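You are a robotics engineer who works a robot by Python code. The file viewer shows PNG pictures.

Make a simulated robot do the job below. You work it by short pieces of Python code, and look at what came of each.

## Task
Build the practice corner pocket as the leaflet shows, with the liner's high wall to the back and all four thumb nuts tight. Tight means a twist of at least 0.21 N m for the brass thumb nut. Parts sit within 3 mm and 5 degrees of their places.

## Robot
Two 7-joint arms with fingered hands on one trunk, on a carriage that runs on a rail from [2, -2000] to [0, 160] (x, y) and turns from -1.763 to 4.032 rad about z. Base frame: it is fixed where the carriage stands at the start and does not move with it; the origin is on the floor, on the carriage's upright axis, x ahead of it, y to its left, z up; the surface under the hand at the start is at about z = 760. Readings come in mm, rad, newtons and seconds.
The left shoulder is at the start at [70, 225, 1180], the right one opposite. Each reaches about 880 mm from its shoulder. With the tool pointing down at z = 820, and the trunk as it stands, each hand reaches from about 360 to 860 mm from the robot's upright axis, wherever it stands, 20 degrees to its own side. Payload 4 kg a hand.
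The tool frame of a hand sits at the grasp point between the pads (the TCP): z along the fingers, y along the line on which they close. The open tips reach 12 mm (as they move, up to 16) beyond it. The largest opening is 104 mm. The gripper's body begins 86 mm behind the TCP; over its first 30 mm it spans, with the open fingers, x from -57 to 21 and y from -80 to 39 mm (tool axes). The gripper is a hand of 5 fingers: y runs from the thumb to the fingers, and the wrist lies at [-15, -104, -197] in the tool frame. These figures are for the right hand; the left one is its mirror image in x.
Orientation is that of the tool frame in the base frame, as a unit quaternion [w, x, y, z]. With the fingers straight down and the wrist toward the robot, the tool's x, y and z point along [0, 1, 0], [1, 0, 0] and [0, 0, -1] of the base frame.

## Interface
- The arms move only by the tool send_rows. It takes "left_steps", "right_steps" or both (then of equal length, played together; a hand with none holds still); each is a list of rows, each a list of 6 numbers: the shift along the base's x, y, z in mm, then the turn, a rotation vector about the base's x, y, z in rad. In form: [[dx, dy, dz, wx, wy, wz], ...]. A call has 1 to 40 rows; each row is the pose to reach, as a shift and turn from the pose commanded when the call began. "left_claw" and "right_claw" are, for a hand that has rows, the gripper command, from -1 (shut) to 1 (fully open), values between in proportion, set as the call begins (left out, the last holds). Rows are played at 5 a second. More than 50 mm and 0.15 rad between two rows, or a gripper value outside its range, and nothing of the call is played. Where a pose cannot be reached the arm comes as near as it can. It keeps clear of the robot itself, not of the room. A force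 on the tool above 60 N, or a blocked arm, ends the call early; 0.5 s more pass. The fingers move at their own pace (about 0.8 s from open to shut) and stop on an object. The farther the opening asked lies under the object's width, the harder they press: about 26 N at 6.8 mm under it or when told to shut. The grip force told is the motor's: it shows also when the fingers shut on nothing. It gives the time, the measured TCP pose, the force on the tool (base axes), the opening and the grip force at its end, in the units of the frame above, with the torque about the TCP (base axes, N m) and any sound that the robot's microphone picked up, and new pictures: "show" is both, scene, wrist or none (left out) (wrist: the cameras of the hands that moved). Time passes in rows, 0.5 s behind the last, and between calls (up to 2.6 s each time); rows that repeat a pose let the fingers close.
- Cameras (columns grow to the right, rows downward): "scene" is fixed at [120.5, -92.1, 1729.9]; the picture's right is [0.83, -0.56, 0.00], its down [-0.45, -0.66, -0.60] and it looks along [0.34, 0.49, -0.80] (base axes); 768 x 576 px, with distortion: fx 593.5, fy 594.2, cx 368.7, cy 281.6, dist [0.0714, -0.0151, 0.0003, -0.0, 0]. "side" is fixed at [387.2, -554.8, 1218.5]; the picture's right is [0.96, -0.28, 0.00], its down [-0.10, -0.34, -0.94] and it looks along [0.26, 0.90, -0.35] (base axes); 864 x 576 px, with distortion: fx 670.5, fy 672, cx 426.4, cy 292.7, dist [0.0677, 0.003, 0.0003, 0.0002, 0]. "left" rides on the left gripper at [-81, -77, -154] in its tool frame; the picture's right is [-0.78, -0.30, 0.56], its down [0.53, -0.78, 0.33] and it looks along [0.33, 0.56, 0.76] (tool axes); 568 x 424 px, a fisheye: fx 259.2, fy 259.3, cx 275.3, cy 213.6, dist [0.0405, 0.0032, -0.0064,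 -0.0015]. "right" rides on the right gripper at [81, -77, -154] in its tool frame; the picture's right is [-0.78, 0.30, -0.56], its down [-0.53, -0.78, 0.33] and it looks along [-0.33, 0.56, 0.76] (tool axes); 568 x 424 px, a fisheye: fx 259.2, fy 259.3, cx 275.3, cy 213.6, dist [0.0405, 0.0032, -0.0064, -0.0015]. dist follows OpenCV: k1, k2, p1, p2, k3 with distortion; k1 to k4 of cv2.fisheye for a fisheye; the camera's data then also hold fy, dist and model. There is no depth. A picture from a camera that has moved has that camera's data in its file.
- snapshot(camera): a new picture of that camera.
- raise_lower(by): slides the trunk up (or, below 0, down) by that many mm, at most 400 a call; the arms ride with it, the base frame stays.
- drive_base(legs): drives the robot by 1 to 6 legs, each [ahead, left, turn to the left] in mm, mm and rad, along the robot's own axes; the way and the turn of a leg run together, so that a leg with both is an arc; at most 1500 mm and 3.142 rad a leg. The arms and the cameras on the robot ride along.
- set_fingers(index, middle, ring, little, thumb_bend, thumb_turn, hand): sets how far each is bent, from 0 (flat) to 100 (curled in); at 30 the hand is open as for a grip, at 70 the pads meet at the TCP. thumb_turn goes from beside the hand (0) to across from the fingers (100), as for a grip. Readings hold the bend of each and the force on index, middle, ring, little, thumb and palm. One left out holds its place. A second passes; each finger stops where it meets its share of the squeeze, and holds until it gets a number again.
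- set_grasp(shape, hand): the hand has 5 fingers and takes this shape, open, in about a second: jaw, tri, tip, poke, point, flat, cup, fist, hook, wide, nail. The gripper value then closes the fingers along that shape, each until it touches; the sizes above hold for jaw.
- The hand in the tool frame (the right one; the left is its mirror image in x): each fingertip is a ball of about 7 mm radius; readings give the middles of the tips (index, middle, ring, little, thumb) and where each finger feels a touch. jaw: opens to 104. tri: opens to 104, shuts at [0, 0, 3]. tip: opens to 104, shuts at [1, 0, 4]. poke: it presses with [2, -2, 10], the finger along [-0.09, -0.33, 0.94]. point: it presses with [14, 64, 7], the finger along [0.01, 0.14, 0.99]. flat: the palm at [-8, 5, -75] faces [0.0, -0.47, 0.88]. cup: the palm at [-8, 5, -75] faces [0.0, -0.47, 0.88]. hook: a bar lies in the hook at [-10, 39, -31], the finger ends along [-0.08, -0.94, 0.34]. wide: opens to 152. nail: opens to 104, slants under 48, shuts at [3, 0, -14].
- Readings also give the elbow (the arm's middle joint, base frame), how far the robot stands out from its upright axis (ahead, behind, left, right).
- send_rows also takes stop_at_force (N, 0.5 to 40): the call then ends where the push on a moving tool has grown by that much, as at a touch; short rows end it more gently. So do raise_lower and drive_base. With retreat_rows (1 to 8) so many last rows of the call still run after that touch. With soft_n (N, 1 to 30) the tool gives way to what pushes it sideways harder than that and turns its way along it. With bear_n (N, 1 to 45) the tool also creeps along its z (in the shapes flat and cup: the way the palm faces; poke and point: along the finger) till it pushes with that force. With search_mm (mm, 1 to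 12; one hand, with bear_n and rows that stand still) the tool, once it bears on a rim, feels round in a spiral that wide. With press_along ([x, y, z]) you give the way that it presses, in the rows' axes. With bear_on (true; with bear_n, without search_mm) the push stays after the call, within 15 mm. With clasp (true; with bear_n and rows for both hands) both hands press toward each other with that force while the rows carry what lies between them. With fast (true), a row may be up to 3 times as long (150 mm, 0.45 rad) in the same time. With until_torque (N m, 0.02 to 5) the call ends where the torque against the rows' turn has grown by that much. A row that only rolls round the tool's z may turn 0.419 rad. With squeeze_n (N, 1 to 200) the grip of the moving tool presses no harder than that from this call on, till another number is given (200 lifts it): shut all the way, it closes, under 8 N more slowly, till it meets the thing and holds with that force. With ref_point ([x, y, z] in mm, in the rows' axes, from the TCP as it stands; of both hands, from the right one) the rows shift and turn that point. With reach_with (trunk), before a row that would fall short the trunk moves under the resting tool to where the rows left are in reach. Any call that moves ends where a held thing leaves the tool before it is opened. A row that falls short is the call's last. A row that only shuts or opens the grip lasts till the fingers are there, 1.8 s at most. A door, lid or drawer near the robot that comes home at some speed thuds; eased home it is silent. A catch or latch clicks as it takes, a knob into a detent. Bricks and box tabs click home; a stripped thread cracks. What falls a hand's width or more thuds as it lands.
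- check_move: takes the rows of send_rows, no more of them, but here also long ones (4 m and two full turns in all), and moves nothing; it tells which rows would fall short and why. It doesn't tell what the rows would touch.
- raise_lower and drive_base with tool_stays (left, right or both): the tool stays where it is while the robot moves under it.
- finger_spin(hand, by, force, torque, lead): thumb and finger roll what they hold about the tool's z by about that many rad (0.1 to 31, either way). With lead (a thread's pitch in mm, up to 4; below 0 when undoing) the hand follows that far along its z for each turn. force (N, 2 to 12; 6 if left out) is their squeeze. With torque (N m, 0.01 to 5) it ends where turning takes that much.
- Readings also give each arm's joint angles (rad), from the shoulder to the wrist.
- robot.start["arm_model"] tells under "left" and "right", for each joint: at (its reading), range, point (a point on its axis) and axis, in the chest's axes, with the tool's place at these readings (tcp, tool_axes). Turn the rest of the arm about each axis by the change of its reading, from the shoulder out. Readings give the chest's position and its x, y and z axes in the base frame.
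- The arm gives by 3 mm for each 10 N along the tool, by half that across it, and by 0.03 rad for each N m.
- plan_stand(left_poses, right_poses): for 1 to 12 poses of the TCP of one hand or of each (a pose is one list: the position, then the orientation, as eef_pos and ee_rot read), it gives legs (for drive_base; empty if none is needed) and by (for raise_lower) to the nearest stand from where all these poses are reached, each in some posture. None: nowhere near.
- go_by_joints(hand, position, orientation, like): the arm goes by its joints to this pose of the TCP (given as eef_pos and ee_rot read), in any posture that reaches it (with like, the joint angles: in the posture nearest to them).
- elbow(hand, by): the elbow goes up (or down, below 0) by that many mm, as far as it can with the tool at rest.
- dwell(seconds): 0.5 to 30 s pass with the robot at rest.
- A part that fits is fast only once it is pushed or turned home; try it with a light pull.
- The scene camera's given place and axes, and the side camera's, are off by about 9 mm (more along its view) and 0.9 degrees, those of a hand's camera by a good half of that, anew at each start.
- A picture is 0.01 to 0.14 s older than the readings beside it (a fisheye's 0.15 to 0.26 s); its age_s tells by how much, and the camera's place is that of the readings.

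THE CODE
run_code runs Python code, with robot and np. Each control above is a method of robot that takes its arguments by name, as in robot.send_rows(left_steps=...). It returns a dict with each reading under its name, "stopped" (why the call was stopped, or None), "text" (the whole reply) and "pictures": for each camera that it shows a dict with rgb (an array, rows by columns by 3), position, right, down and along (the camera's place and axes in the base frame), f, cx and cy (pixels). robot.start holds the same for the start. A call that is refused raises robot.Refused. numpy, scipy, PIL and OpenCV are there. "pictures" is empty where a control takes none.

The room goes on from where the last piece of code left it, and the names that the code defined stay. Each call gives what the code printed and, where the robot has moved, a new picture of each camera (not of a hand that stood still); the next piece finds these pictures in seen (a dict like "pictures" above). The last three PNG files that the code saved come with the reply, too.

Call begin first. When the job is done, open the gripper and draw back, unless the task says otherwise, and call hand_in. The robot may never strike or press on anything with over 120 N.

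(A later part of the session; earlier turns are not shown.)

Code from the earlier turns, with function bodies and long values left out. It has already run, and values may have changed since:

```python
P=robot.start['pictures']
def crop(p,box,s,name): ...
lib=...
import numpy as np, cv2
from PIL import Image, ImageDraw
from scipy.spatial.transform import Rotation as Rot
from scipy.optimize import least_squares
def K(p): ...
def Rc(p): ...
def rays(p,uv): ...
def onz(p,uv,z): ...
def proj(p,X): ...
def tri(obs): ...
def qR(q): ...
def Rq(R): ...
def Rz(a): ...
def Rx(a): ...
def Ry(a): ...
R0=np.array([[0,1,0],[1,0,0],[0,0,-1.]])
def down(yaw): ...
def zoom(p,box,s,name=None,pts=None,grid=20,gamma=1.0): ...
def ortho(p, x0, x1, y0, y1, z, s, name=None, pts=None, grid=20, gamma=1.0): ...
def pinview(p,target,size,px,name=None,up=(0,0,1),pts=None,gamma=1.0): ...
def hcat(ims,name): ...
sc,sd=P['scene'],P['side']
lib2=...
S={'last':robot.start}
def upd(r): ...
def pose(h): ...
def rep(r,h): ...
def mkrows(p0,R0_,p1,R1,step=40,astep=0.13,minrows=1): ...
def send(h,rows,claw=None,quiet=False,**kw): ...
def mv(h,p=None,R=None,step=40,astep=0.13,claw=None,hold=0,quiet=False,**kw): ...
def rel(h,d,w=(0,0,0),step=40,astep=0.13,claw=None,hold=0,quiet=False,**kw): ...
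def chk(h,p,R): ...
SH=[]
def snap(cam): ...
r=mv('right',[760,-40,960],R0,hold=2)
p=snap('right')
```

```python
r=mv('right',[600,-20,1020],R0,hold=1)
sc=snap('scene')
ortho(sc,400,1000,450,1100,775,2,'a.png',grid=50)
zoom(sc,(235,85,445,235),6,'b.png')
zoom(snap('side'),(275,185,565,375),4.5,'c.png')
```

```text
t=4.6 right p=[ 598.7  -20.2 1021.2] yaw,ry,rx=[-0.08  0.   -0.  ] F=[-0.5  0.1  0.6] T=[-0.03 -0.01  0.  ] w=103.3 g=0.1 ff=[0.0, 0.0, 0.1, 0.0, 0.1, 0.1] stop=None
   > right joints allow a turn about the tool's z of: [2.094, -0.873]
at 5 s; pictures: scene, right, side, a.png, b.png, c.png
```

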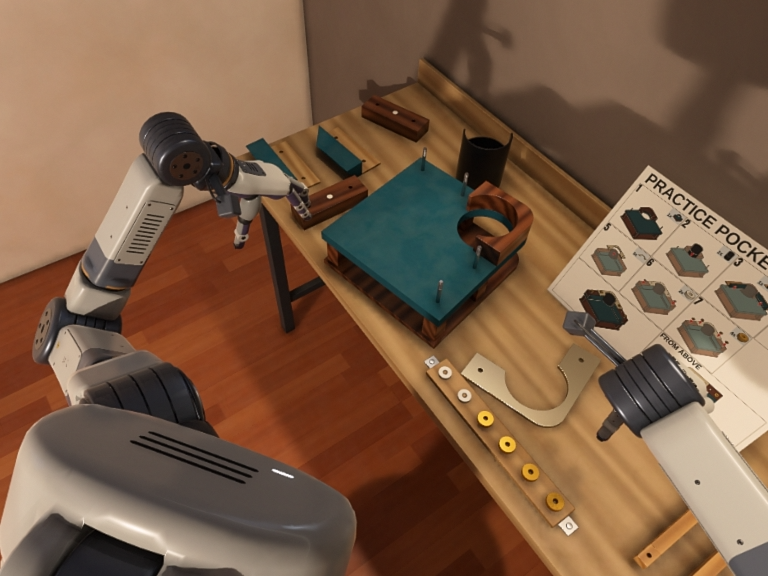

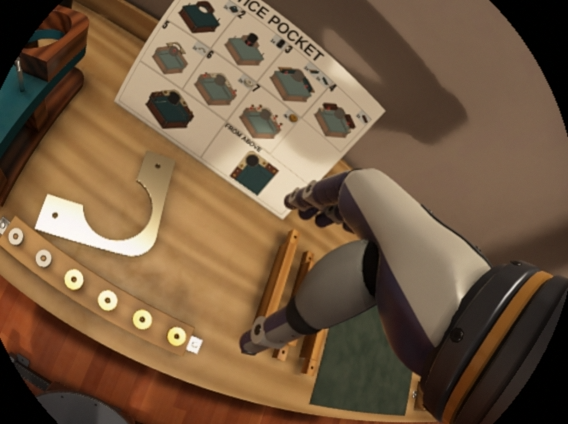

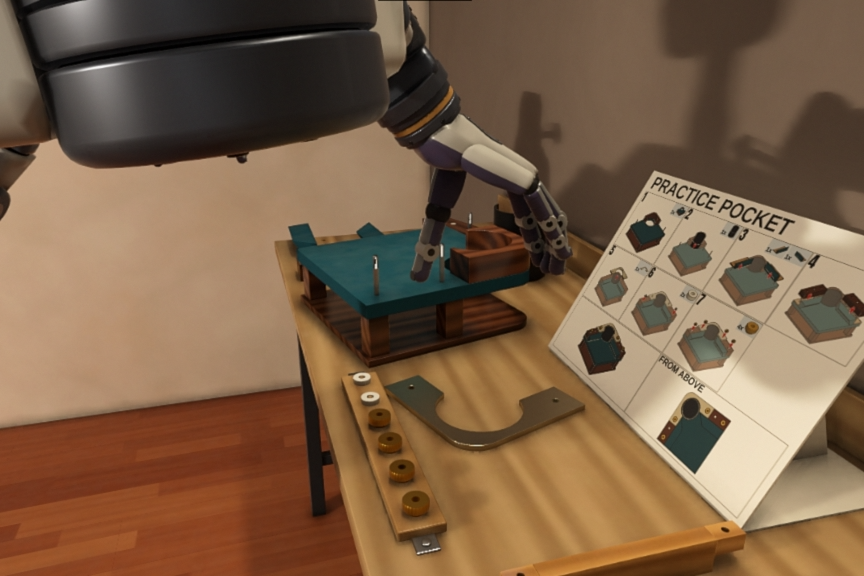

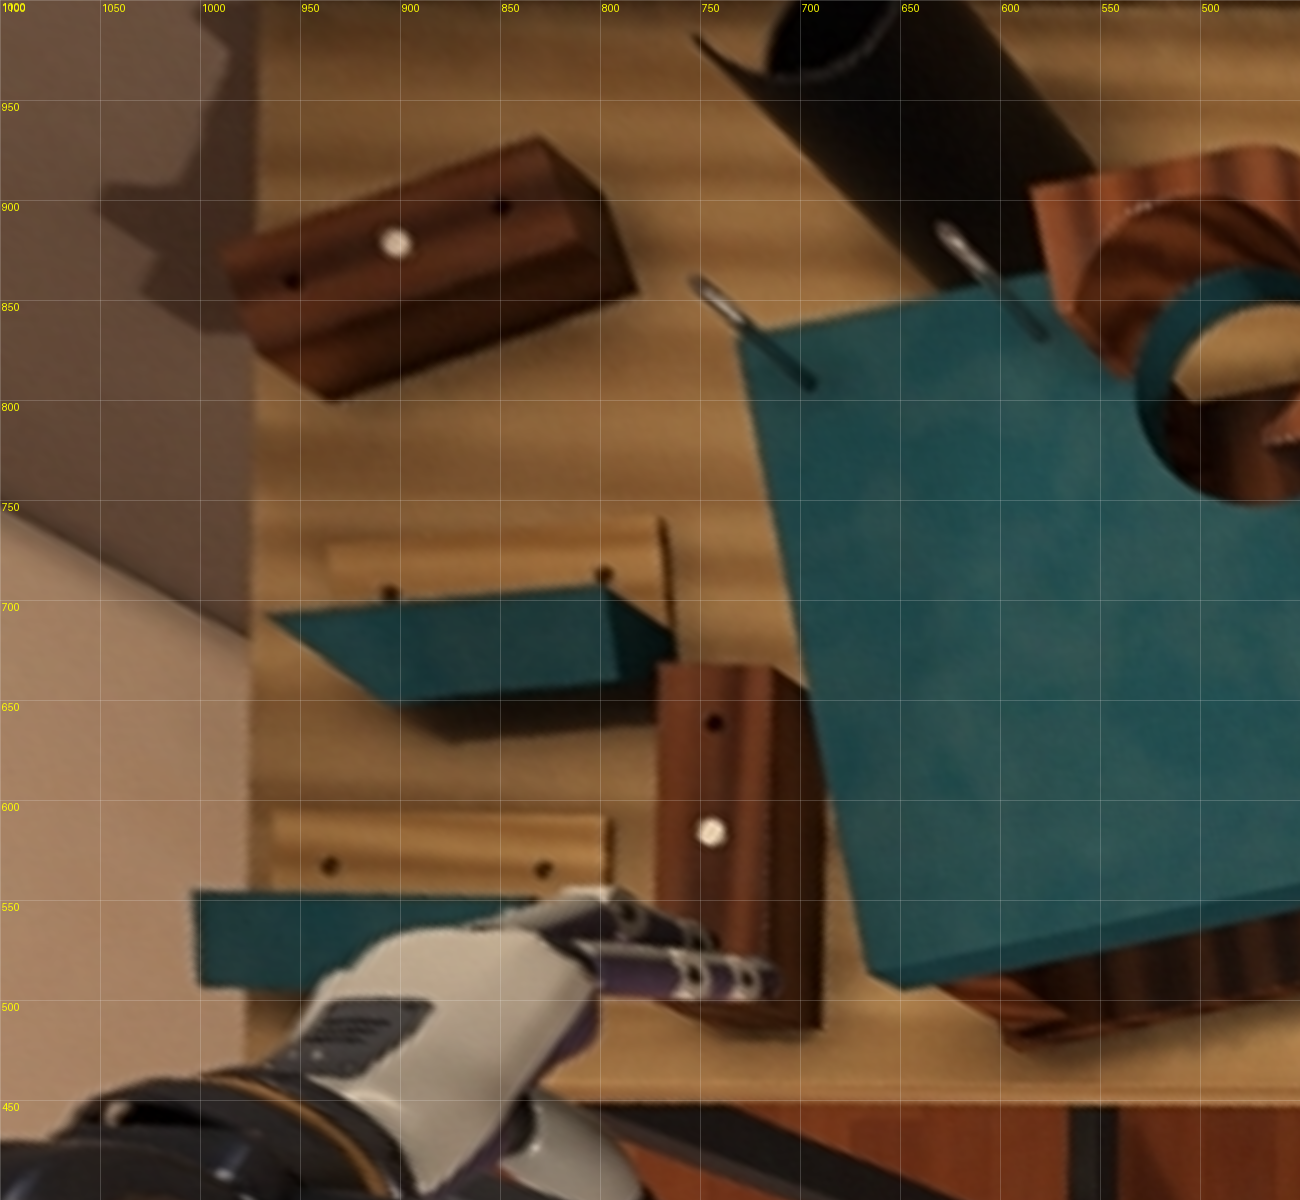

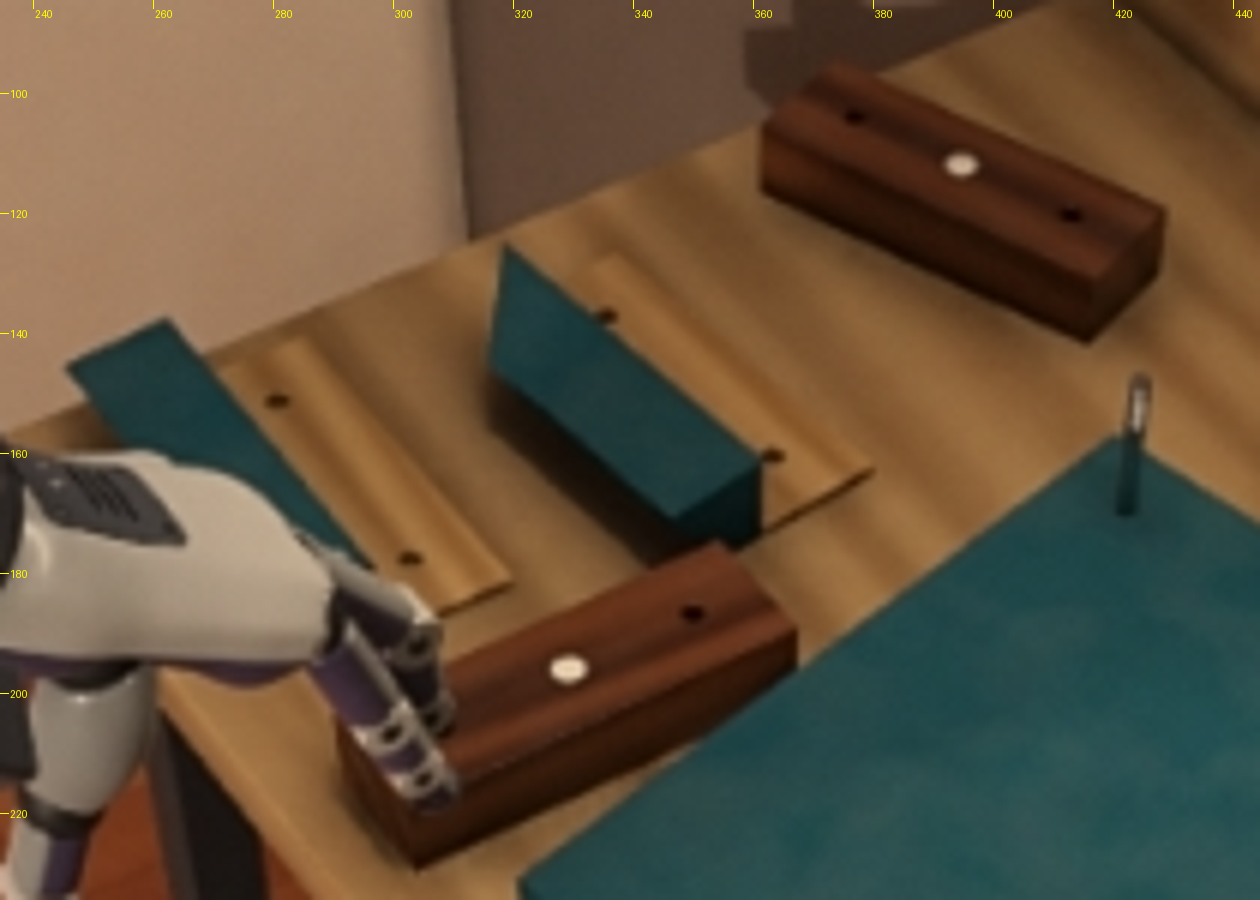

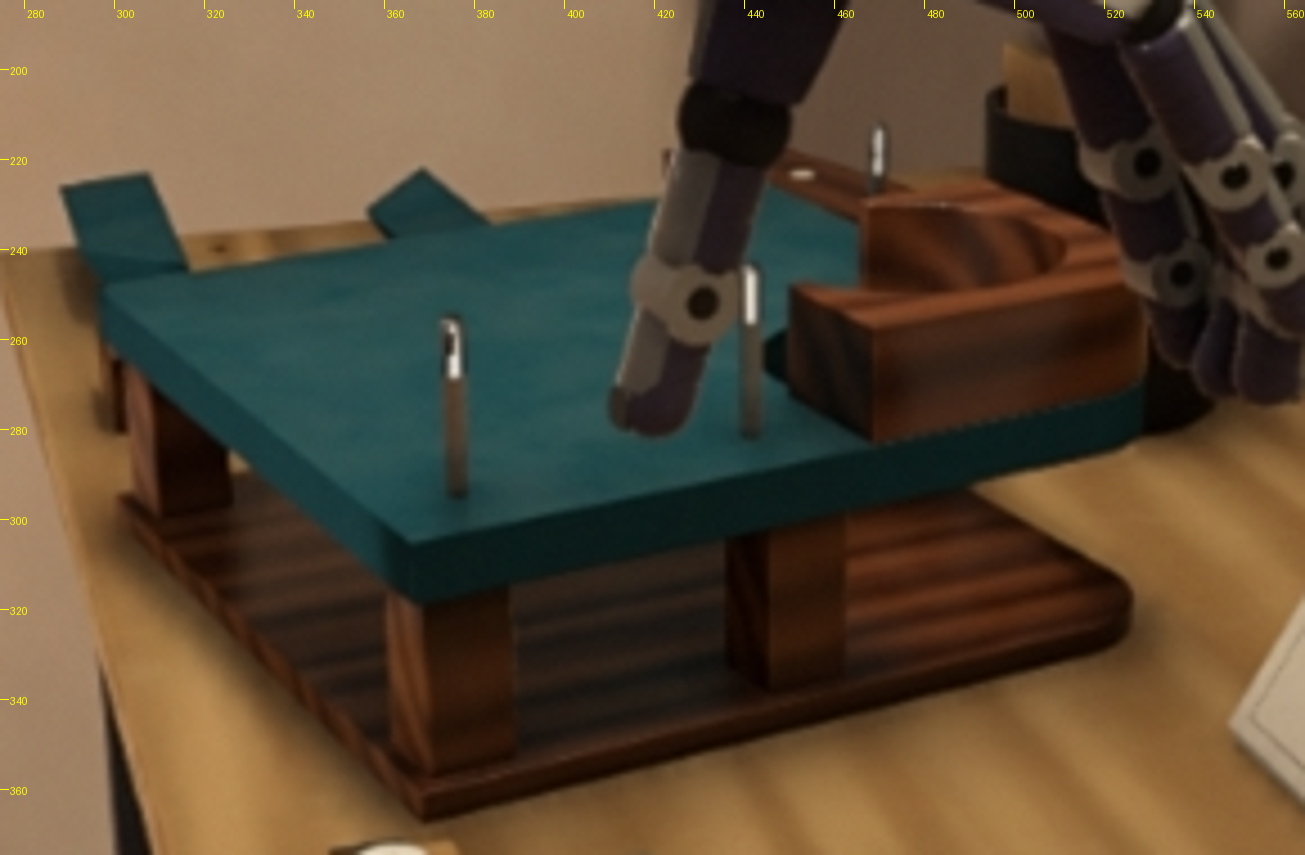

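```python
def ps(h,poses):
    try:
        r=robot.plan_stand(**{h+'_poses':[list(map(float,p))+Rq(R) for p,R in poses]})
        return r['text'] if isinstance(r,dict) else r
    except robot.Refused as e: return 'REF '+str(e)
def tilt(yaw,t,roll=0): return Rz(yaw)@Ry(-t)@Rx(roll)@R0
print(onz(sc,[(394.6,111.8),(376.8,103.8),(413,120.2)],798), onz(sc,[(361.5,116),(415.7,141)],760))
for t in (0,20,30,45,60):
    print(t,ps('left',[([850,870,785],tilt(20,t))]))
print('liner',ps('left',[([870,580,880],tilt(0,0))]))
print('cush',ps('left',[([670,840,780],tilt(0,0))]))
```

```text
[[860.18 878.68 798.  ]
 [841.72 929.29 798.  ]
 [878.43 827.18 798.  ]] [[810.63 952.38 760.  ]
 [867.33 797.32 760.  ]]
0 legs: None
by: None
20 legs: None
by: None
30 legs: None
by: None
45 legs: None
by: None
60 legs: None
by: None
liner legs: None
by: None
cush legs: None
by: None
at 5 s; pictures: scene, side
```

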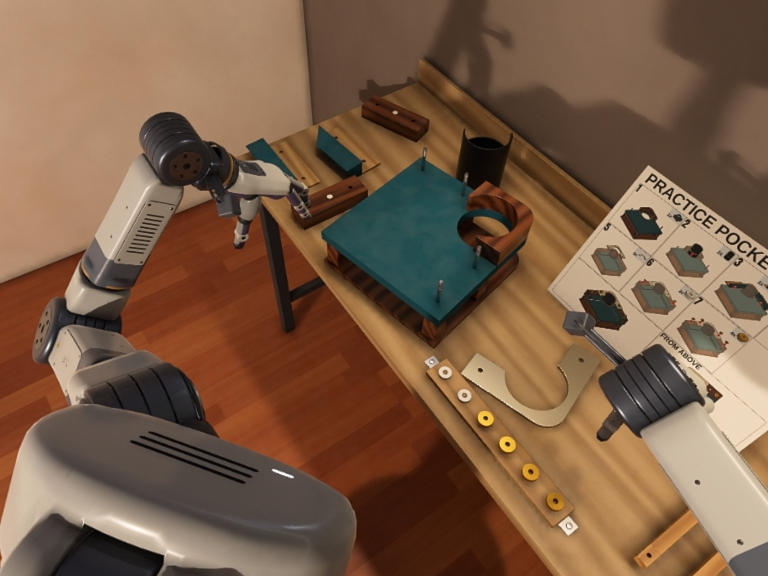

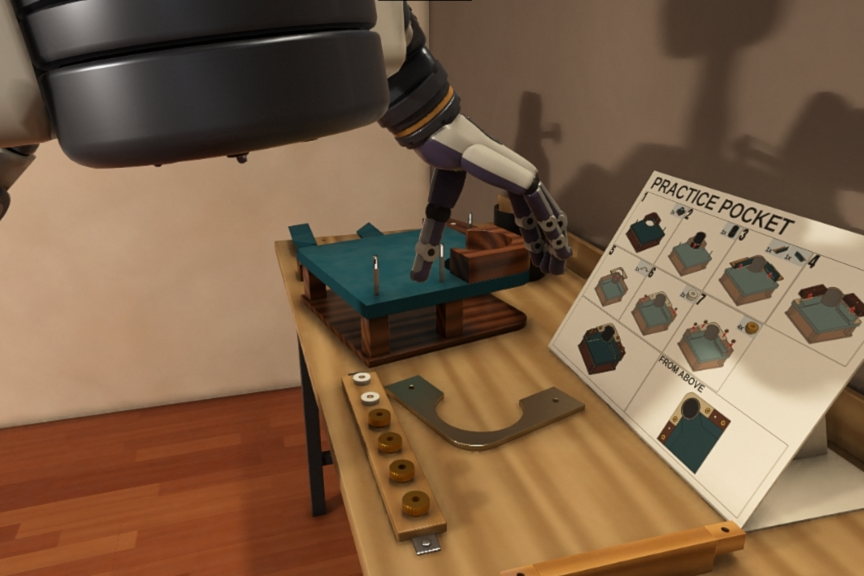

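```python
import time
t0=time.time()
for p,R in [([600,400,900],tilt(0,0)),([750,600,930],tilt(0,0)),([570,720,790],tilt(0,0)),([570,720,790],tilt(90,0)),([540,840,790],tilt(0,0)),([540,840,790],tilt(30,20)),([870,580,880],tilt(25,0)),([870,580,880],tilt(25,25)),([870,580,880],tilt(25,50)),([670,840,790],tilt(30,30))]:
    print(p,Rot.from_matrix(R@R0.T).as_euler('ZYX',degrees=True),ps('left',[(p,R)]).replace('\n',' '),round(time.time()-t0,1))
```

```text
[600, 400, 900] [0. 0. 0.] legs: [] by: 0.0 0.5
[750, 600, 930] [0. 0. 0.] legs: [[-0.2, 159.9, 0.0], [0.0, 0.0, -0.524]] by: 0.0 1.1
[570, 720, 790] [0. 0. 0.] legs: [[-0.2, 159.9, 0.0]] by: -200.0 1.7
[570, 720, 790] [90.  0.  0.] legs: [[-0.2, 150.0, 0.0], [0.0, 0.0, -0.262]] by: -100.0 2.2
[540, 840, 790] [0. 0. 0.] legs: [[-0.2, 159.9, 0.0]] by: -200.0 2.7
[540, 840, 790] [ 30. -20.   0.] legs: [[-0.2, 150.0, 0.0]] by: -100.0 3.2
[870, 580, 880] [25.  0.  0.] legs: None by: None 3.7
[870, 580, 880] [ 25. -25.  -0.] legs: [[-0.2, 159.9, 0.0], [0.0, 0.0, -0.524]] by: -100.0 4.2
[870, 580, 880] [ 25. -50.   0.] legs: [[-0.2, 159.9, 0.0], [0.0, 0.0, -0.524]] by: -200.0 4.7
[670, 840, 790] [ 30. -30.   0.] legs: [[-0.2, 159.9, 0.0], [0.0, 0.0, -0.262]] by: -200.0 5.2
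at 5 s; pictures: scene, side
```

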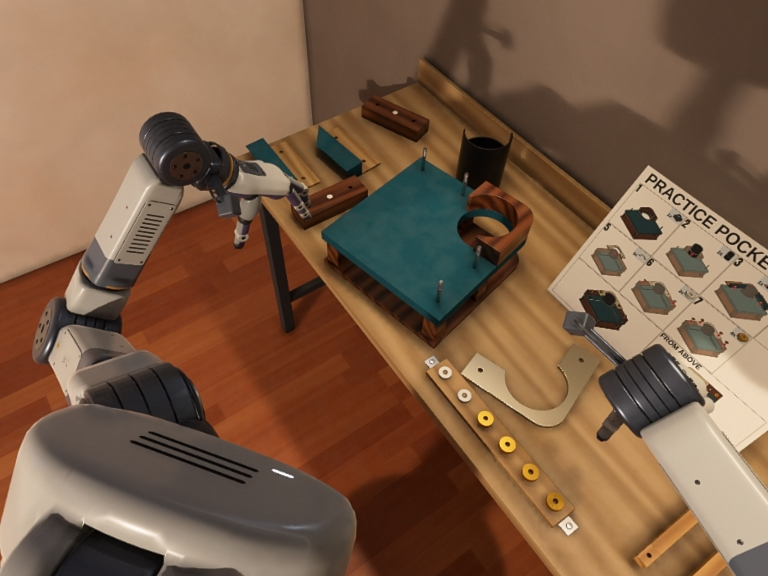

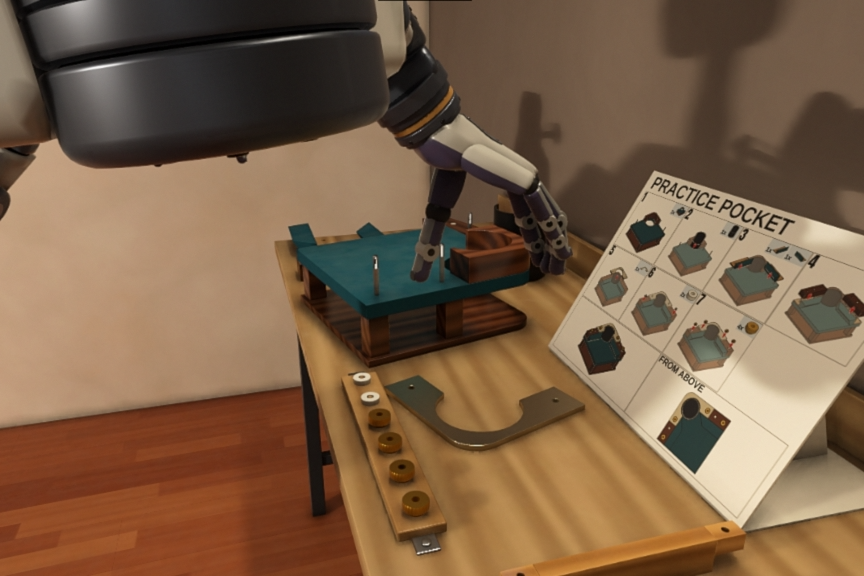

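```python
r=upd(robot.drive_base(legs=[[0,160,0]])); rep(r,'left'); print(r['robot x, y, heading'],r['chest position'])
r=upd(robot.drive_base(legs=[[0,0,-0.5]])); rep(r,'left'); rep(r,'right'); print(r['robot x, y, heading'],r['chest position'],r['chest axes'])
pl=snap('left'); pr=snap('right')
```

```text
t=6.7 left p=[ 348.4  664.5 1042.4] yaw,ry,rx=[0.16 0.08 0.08] F=[ 0.3  0.1 -0.7] T=[0.02 0.   0.04] w=103.9 g=0.1 ff=[0.0, 0.0, 0.0, 0.0, 0.0, 0.1] stop=None
[3.5, 160.9, 0.004] [0.7, 159.9, 1184.3]
t=8.7 left p=[ 547.7  438.3 1041.7] yaw,ry,rx=[-28.41   0.    -0.  ] F=[ 0.   0.2 -0.8] T=[-0.01 -0.03  0.01] w=103.9 g=0.1 ff=[0.0, 0.1, 0.1, 0.1, 0.1, 0.1] stop=None
t=8.7 right p=[ 516.5 -145.  1021.1] yaw,ry,rx=[-28.56   0.    -0.  ] F=[-0.4 -0.5  0. ] T=[ 0.01 -0.02  0.  ] w=103.3 g=0.1 ff=[0.1, 0.0, 0.1, 0.0, 0.0, 0.0] stop=None
[-1.7, 159.4, -0.494] [0.1, 159.4, 1184.3] [[0.8789, -0.4771, 0.0002], [0.4771, 0.8789, -0.0005], [0.0001, 0.0005, 1.0]]
at 9 s; pictures: scene, right, left, side
```

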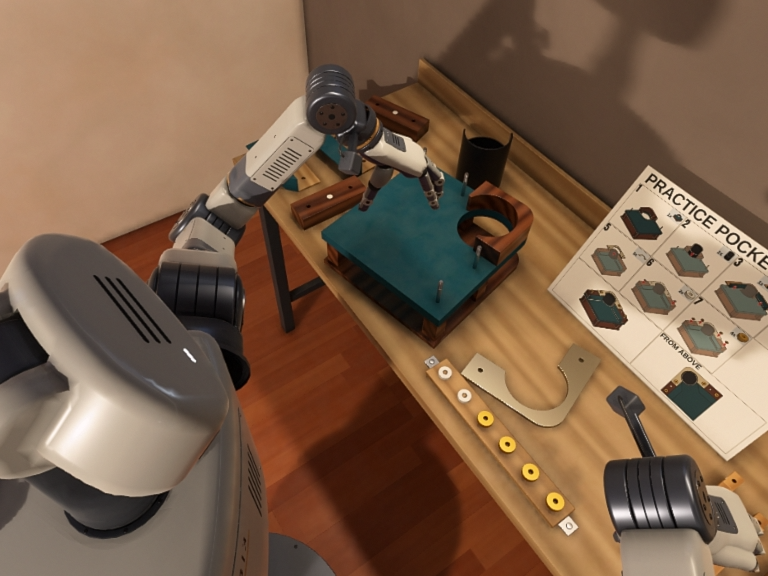

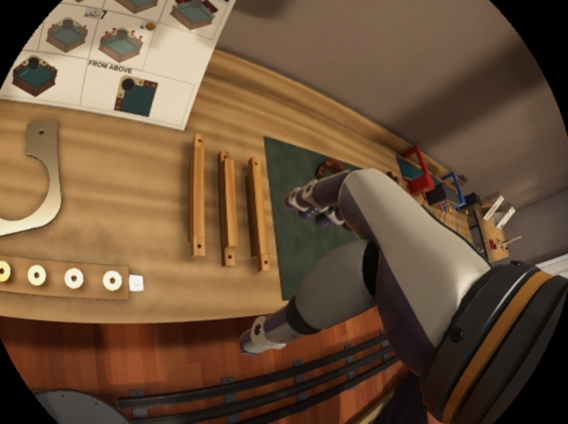

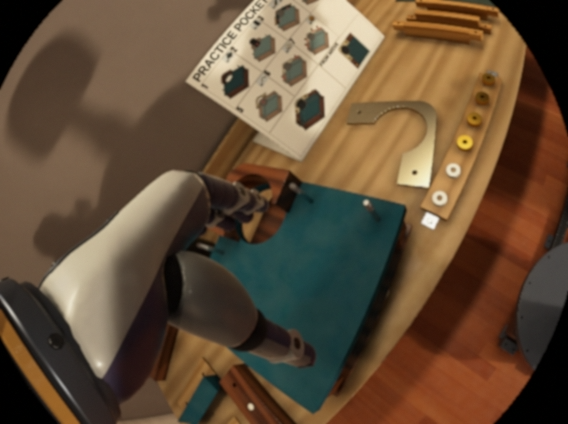

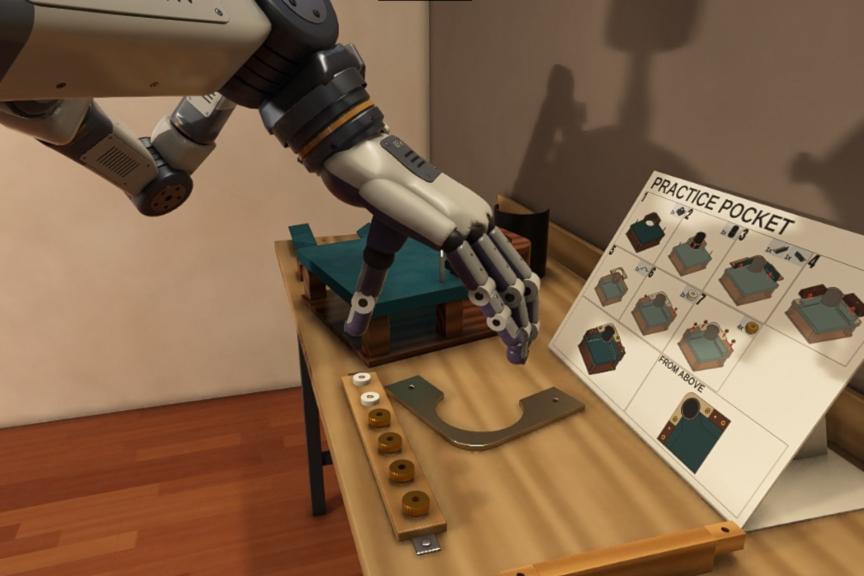

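```python
lib3=r'''
AM=robot.start['arm_model']
def fk(h,q,chest=None,CR=None,links=False):
    m=AM[h]; R=np.eye(3); t=np.zeros(3); pts=[]
    for i in range(7):
        a=np.array(m['axis'][i]); a=a/np.linalg.norm(a); c=np.array(m['point'][i])
        pts.append(R@c+t)
        Ri=Rot.from_rotvec(a*(q[i]-m['at'][i])).as_matrix()
        t=R@(c-Ri@c)+t; R=R@Ri
    p=R@np.array(m['tcp'])+t; Rt=R@np.array(m['tool_axes']).T
    if chest is None: chest=np.array(S['last']['chest position']); CR=np.array(S['last']['chest axes']).T
    if links: return CR@p+chest,CR@Rt,np.array(pts)@CR.T+chest
    return CR@p+chest,CR@Rt
def ik(h,p,R,q0=None,chest=None,CR=None,margin=0.03):
    rg=np.array(AM[h]['range']); lo=rg[:,0]+margin; hi=rg[:,1]-margin
    q0=np.clip(np.array(S['last'][h+'_joint angles'] if q0 is None else q0,float),lo+1e-4,hi-1e-4)
    def f(q):
        a,B=fk(h,q,chest,CR); return np.r_[a-p,300*Rot.from_matrix(B@R.T).as_rotvec(),0.3*(q-q0)]
    s=least_squares(f,q0,bounds=(lo,hi)); e=f(s.x)
    return s.x,np.linalg.norm(e[:3]),np.linalg.norm(e[3:6])/300
def tilt(yaw,t,roll=0): return Rz(yaw)@Ry(-t)@Rx(roll)@R0
'''
open('lib3.py','w').write(lib3); exec(lib3)
print(fk('left',S['last']['left_joint angles'])[0],pose('left')[0], fk('right',S['last']['right_joint angles'])[0],pose('right')[0])
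print(onz(sc,[(0,283),(210,203)],0))
V={}
r=mv('left',[620,560,1010],tilt(0,0),hold=2); V['L1']=snap('left')
r=mv('left',[660,680,1010],tilt(20,10),hold=2); V['L2']=snap('left')
chk('left',[560,860,980],tilt(50,10))
hcat([zoom(V['L1'],(150,0,568,424),2),zoom(V['L2'],(150,0,568,424),2)],'a.png')
```

```text
[ 548.41  437.65 1041.97] [ 547.7  438.3 1041.7] [ 517.03 -144.41 1022.28] [ 516.5 -145.  1021.1]
[[-235.17 1706.09    0.  ]
 [ 543.75 1657.33    0.  ]]
t=10.2 left p=[ 621.4  559.2 1009.3] yaw,ry,rx=[-0.24 -0.08  0.08] F=[-0.1  0.1 -0.6] T=[ 0.05 -0.01  0.  ] w=103.9 g=0.0 ff=[0.0, 0.2, 0.1, 0.1, 0.0, 0.0] stop=None
   > left joints allow a turn about the tool's z of: [2.967, -1.396]
t=11.7 left p=[ 659.7  679.4 1010.5] yaw,ry,rx=[20.51 -9.25  3.08] F=[ 0.1  0.  -0.4] T=[0.   0.   0.03] w=103.9 g=0.0 ff=[0.0, 0.0, 0.0, 0.0, 0.0, 0.0] stop=None
   > left joints allow a turn about the tool's z of: [1.745, -1.396]
every row is in reach
left fingertips at the last pose, as now bent (base frame): [[601.0, 901.0, 988.0], [589.0, 912.0, 987.0], [576.0, 924.0, 991.0], [560.0, 928.0, 1009.0], [522.0, 816.0, 968.0]]
at 12 s; pictures: scene, left, side, a.png
```

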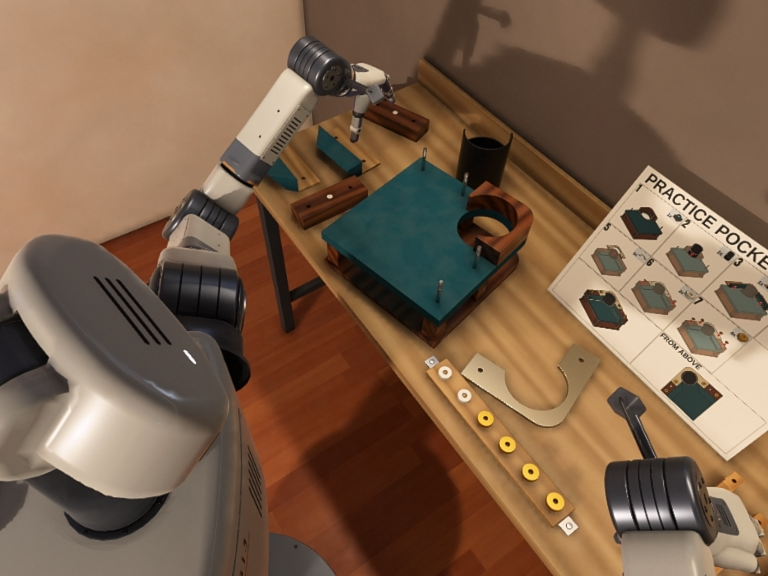

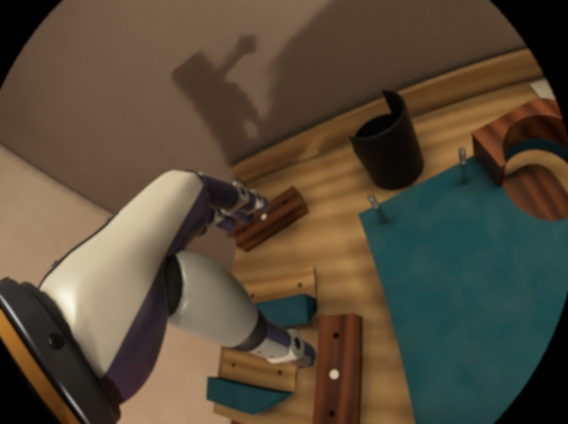

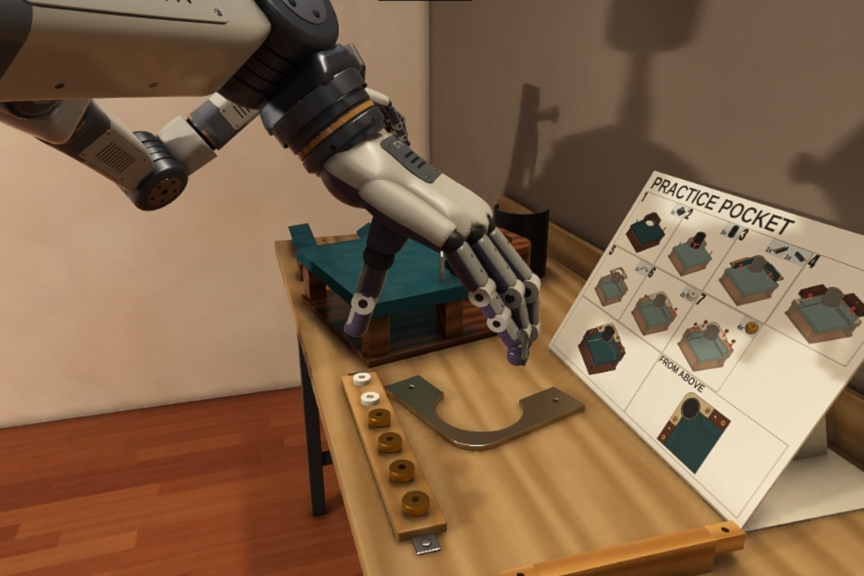

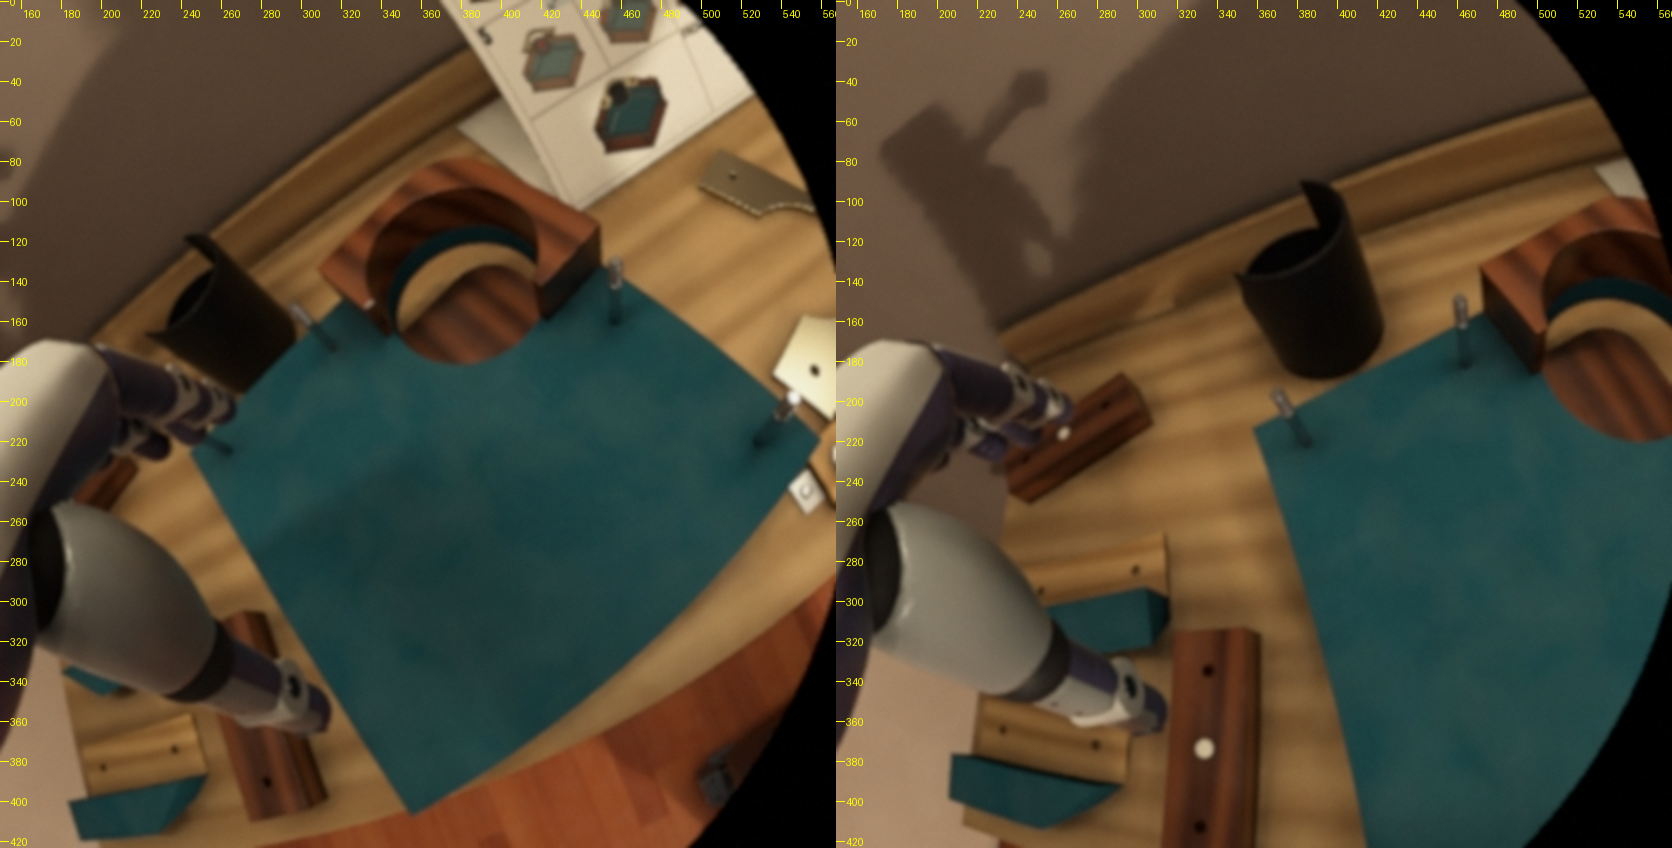

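```python
lib2=lib2.replace("as_euler('zyx'","as_euler('ZYX'").replace("S={'last':robot.start}","S=globals().get('S',{'last':robot.start})").replace("SH=[]","SH=globals().get('SH',[])")
exec(lib2); open('lib2.py','w').write(lib2)
r=mv('left',[560,860,980],tilt(50,10),hold=2); V['L3']=snap('left')
r=mv('left',[470,930,930],tilt(35,0),hold=2); V['L4']=snap('left')
chk('left',[660,860,930],tilt(45,25))
r=mv('left',[640,850,930],tilt(45,25),hold=2); V['L5']=snap('left')
zoom(V['L3'],(180,60,568,424),3,'a.png');zoom(V['L4'],(180,40,568,404),3,'b.png');zoom(V['L5'],(180,60,568,424),3,'c.png')
```

```text
t=13.5 left p=[559.1 860.  980.6] yaw,ry,rx=[ 49.85 -10.12   0.04] F=[ 0.1 -0.1 -0.1] T=[ 0.01 -0.02 -0.03] w=103.9 g=0.1 ff=[0.0, 0.0, 0.1, 0.0, 0.0, 0.1] stop=None
   > left joints allow a turn about the tool's z of: [1.571, -1.92]
t=15.0 left p=[470.  930.3 928.9] yaw,ry,rx=[35.13 -0.2   0.11] F=[0.1 0.4 0.2] T=[ 0.    0.   -0.01] w=103.9 g=0.0 ff=[0.0, 0.1, 0.0, 0.0, 0.0, 0.1] stop=None
   > left joints allow a turn about the tool's z of: [0.524, -1.92]
every row is in reach
left fingertips at the last pose, as now bent (base frame): [[702.0, 894.0, 953.0], [691.0, 907.0, 952.0], [679.0, 918.0, 956.0], [661.0, 921.0, 972.0], [623.0, 823.0, 904.0]]
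t=17.1 left p=[639.4 851.8 929.3] yaw,ry,rx=[ 44.96 -25.01  -0.01] F=[0.3 0.  0.1] T=[ 0.   -0.02  0.  ] w=103.9 g=0.0 ff=[0.0, 0.1, 0.0, 0.1, 0.0, 0.0] stop=None
   > left joints allow a turn about the tool's z of: [1.571, -1.92]
at 17 s; pictures: scene, left, side, a.png, b.png, c.png
```

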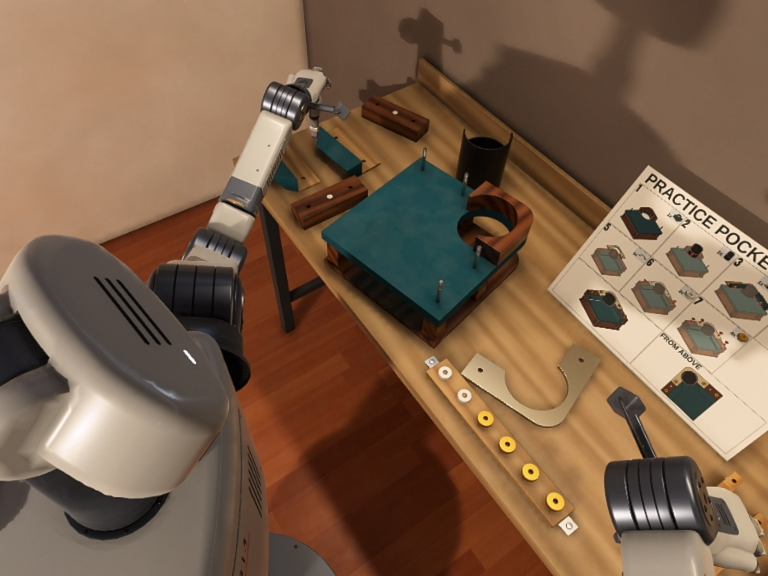

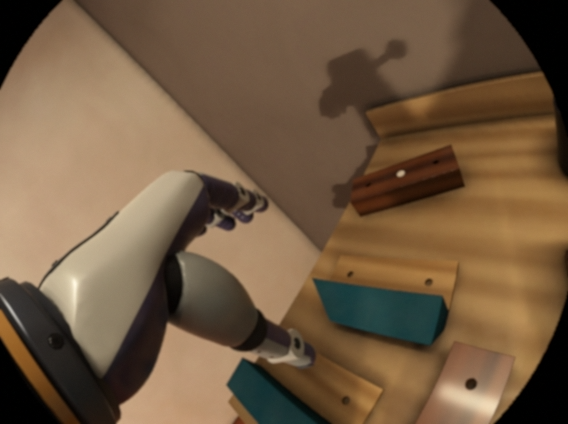

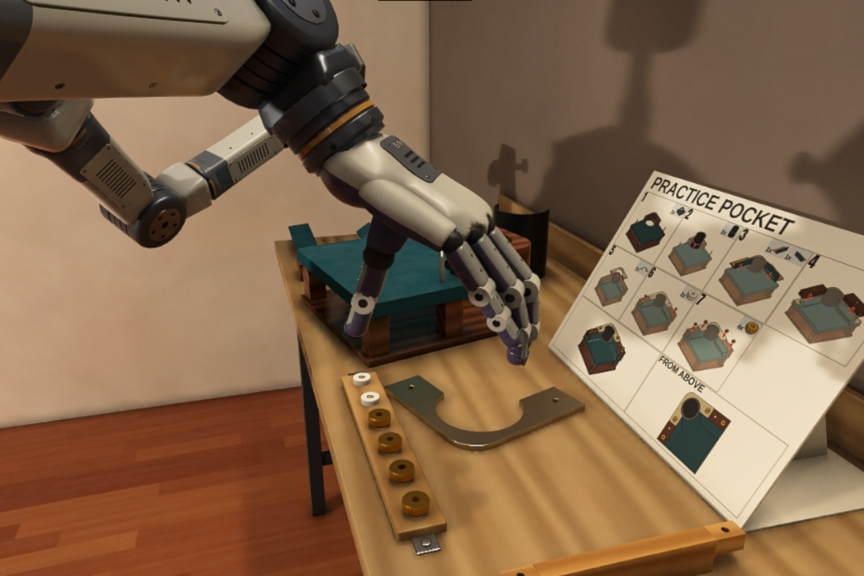

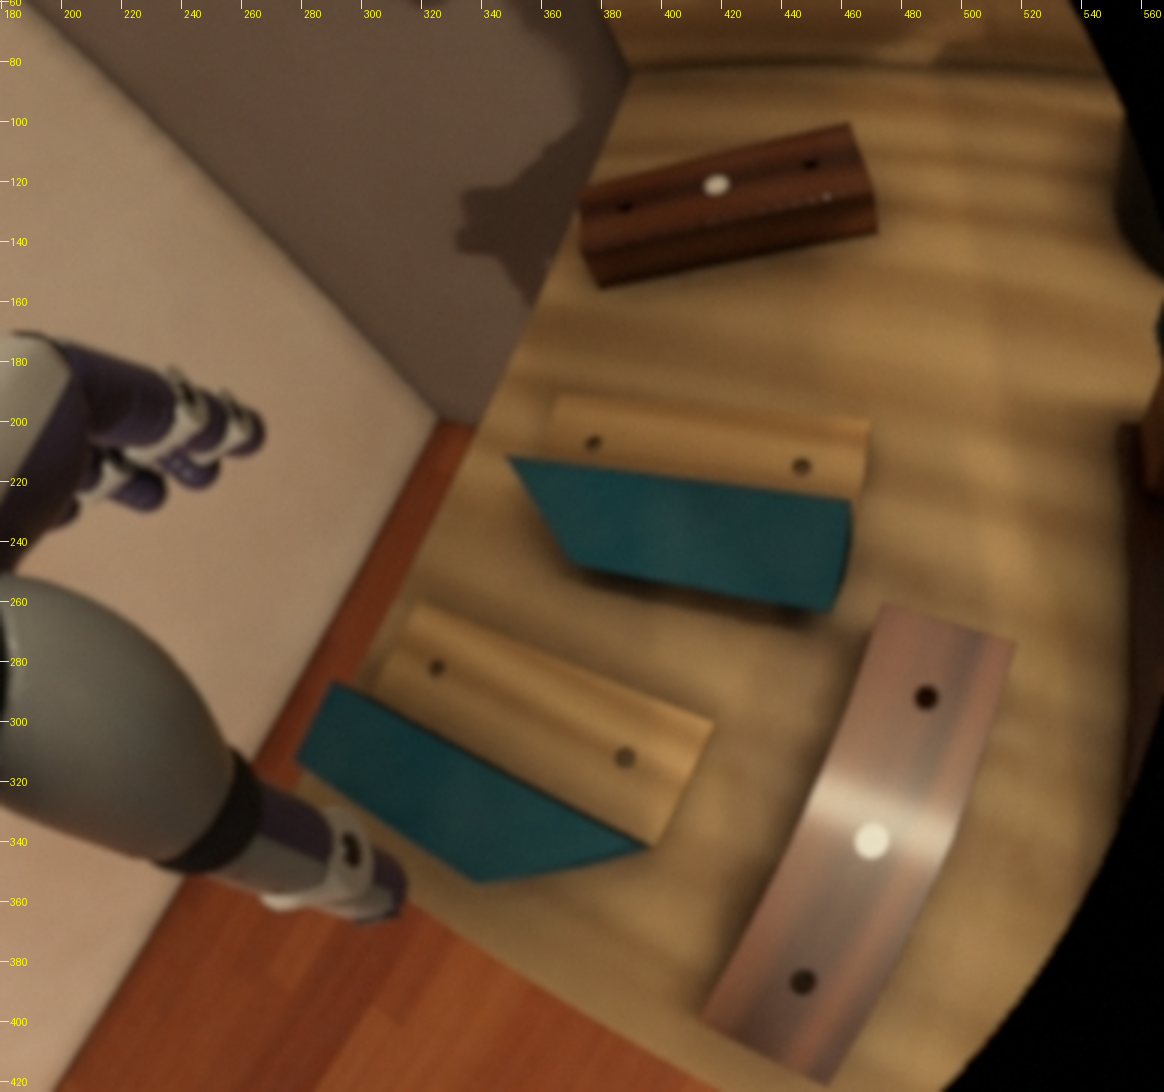

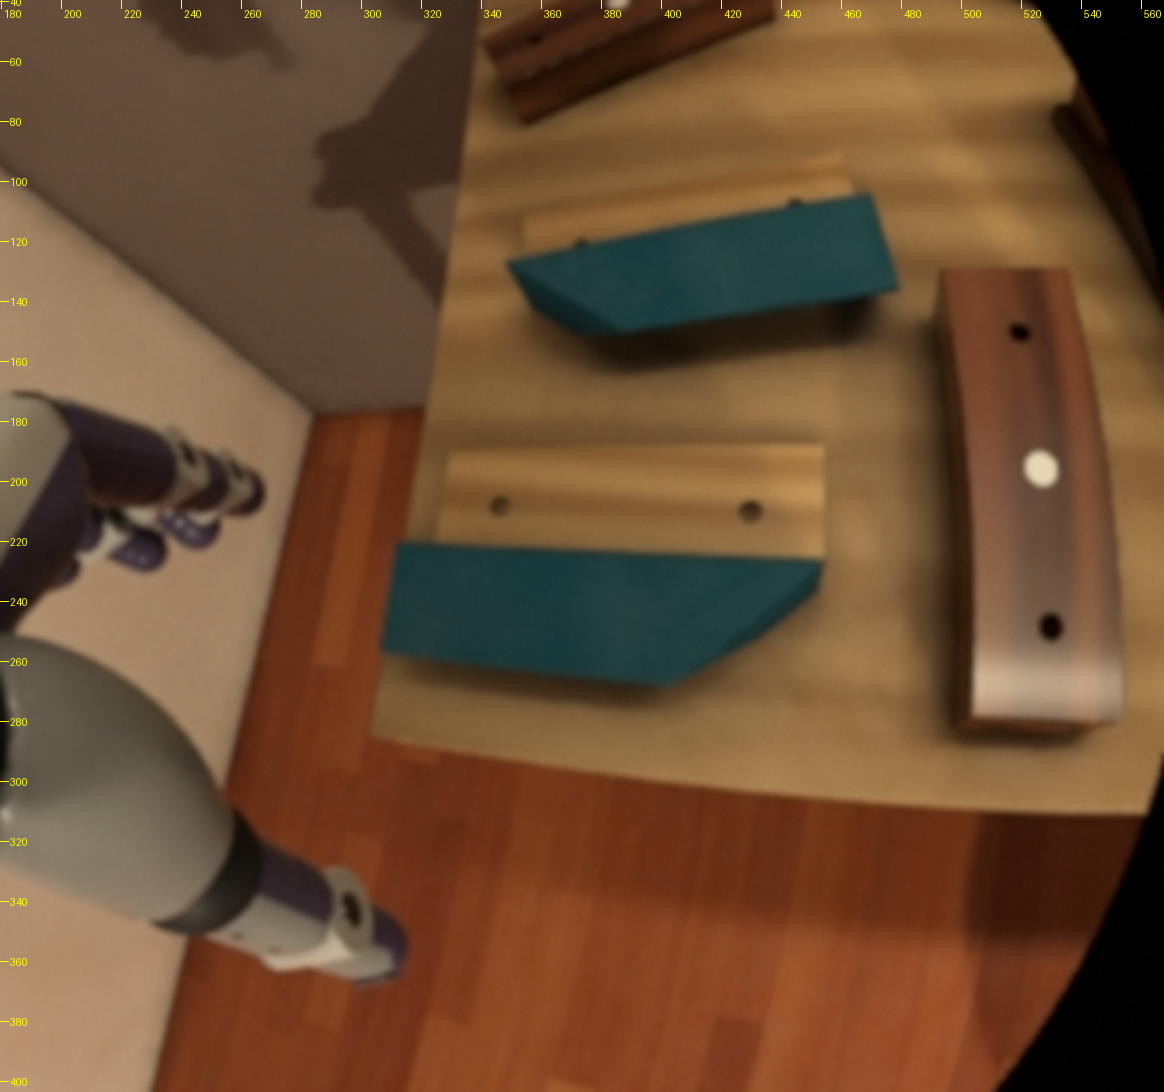

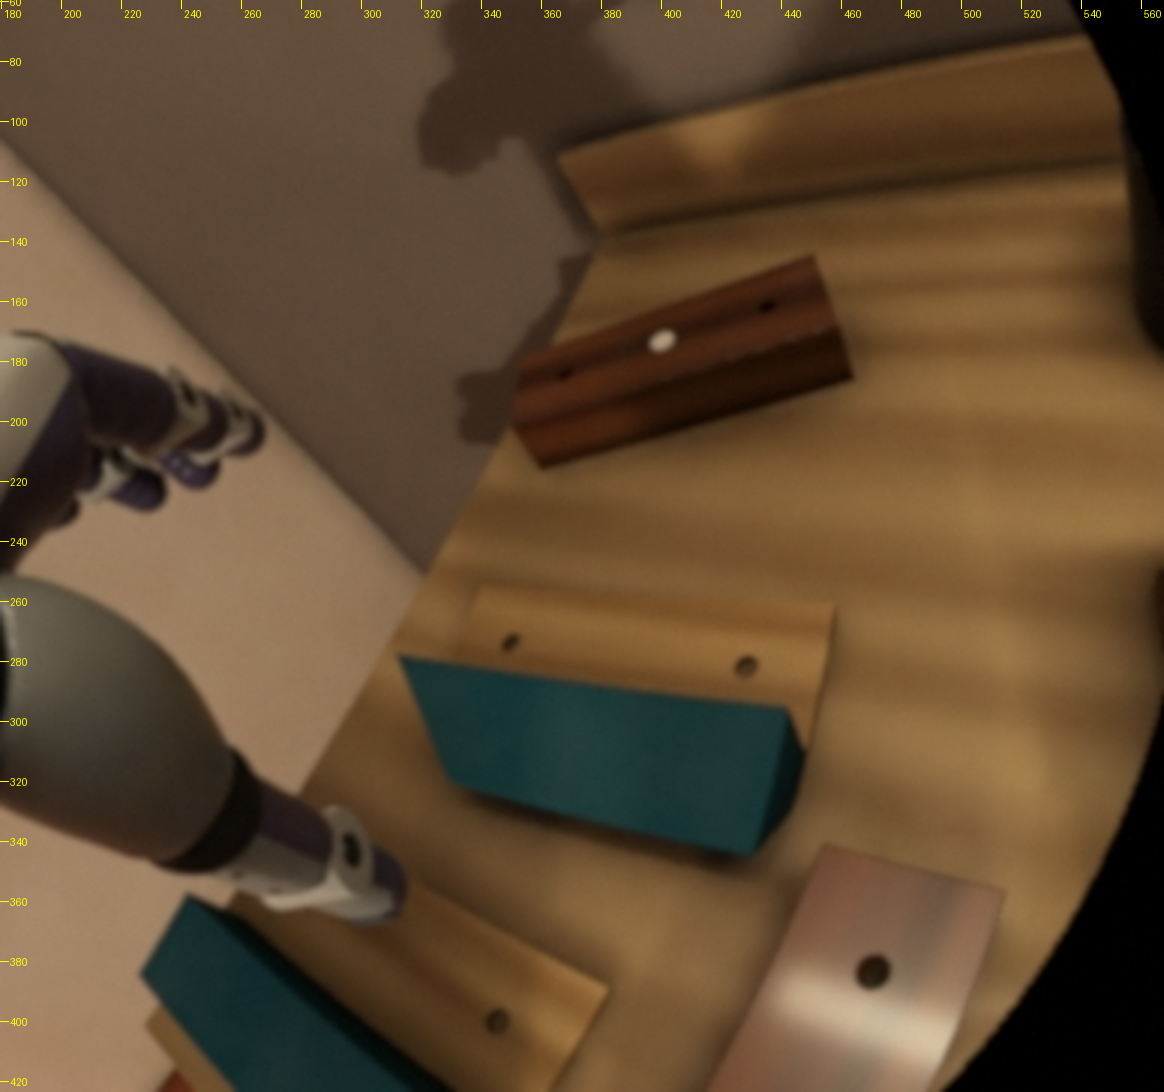

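```python
r=mv('left',[690,720,1000],tilt(35,15),hold=0)
r=mv('left',[745,650,975],tilt(15,20),hold=2); V['L6']=snap('left')
r=mv('left',[700,470,985],tilt(10,0),hold=2); V['L7']=snap('left')
r=mv('left',[600,420,985],tilt(-20,0),hold=2); V['L8']=snap('left')
zoom(V['L6'],(180,0,568,364),3,'a.png',gamma=.7);zoom(V['L7'],(180,0,568,364),3,'b.png',gamma=.7);zoom(V['L8'],(180,0,568,364),3,'c.png',gamma=.7)
```

```text
t=18.4 left p=[ 691.3  717.5 1002.4] yaw,ry,rx=[ 34.81 -14.85   0.37] F=[ 0.1 -1.   0. ] T=[ 0.03 -0.01 -0.01] w=103.9 g=0.1 ff=[0.0, 0.1, 0.0, 0.1, 0.1, 0.0] stop=None
   > left joints allow a turn about the tool's z of: [1.571, -2.269]
t=19.4 left p=[743.7 650.3 973.3] yaw,ry,rx=[ 15.32 -19.83  -0.37] F=[-0.3 -0.3  0.4] T=[ 0.01 -0.02  0.02] w=103.9 g=0.1 ff=[0.1, 0.1, 0.0, 0.1, 0.1, 0.1] stop=None
   > left joints allow a turn about the tool's z of: [1.396, -2.618]
t=21.8 left p=[699.9 469.3 985.3] yaw,ry,rx=[ 9.66 -0.48 -0.04] F=[ 0.8  0.2 -0.3] T=[0.02 0.   0.01] w=103.9 g=0.2 ff=[0.0, 0.1, 0.0, 0.1, 0.0, 0.0] stop=None
   > left joints allow a turn about the tool's z of: [2.094, -1.047]
t=23.2 left p=[600.5 421.1 985.6] yaw,ry,rx=[-19.7    0.37   0.26] F=[-0.1  0.2  0.1] T=[-0.01  0.01 -0.02] w=103.9 g=0.1 ff=[0.1, 0.1, 0.0, 0.0, 0.1, 0.0] stop=None
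   > left joints allow a turn about the tool's z of: [2.094, -1.396]
at 23 s; pictures: scene, left, side, a.png, b.png, c.png
```

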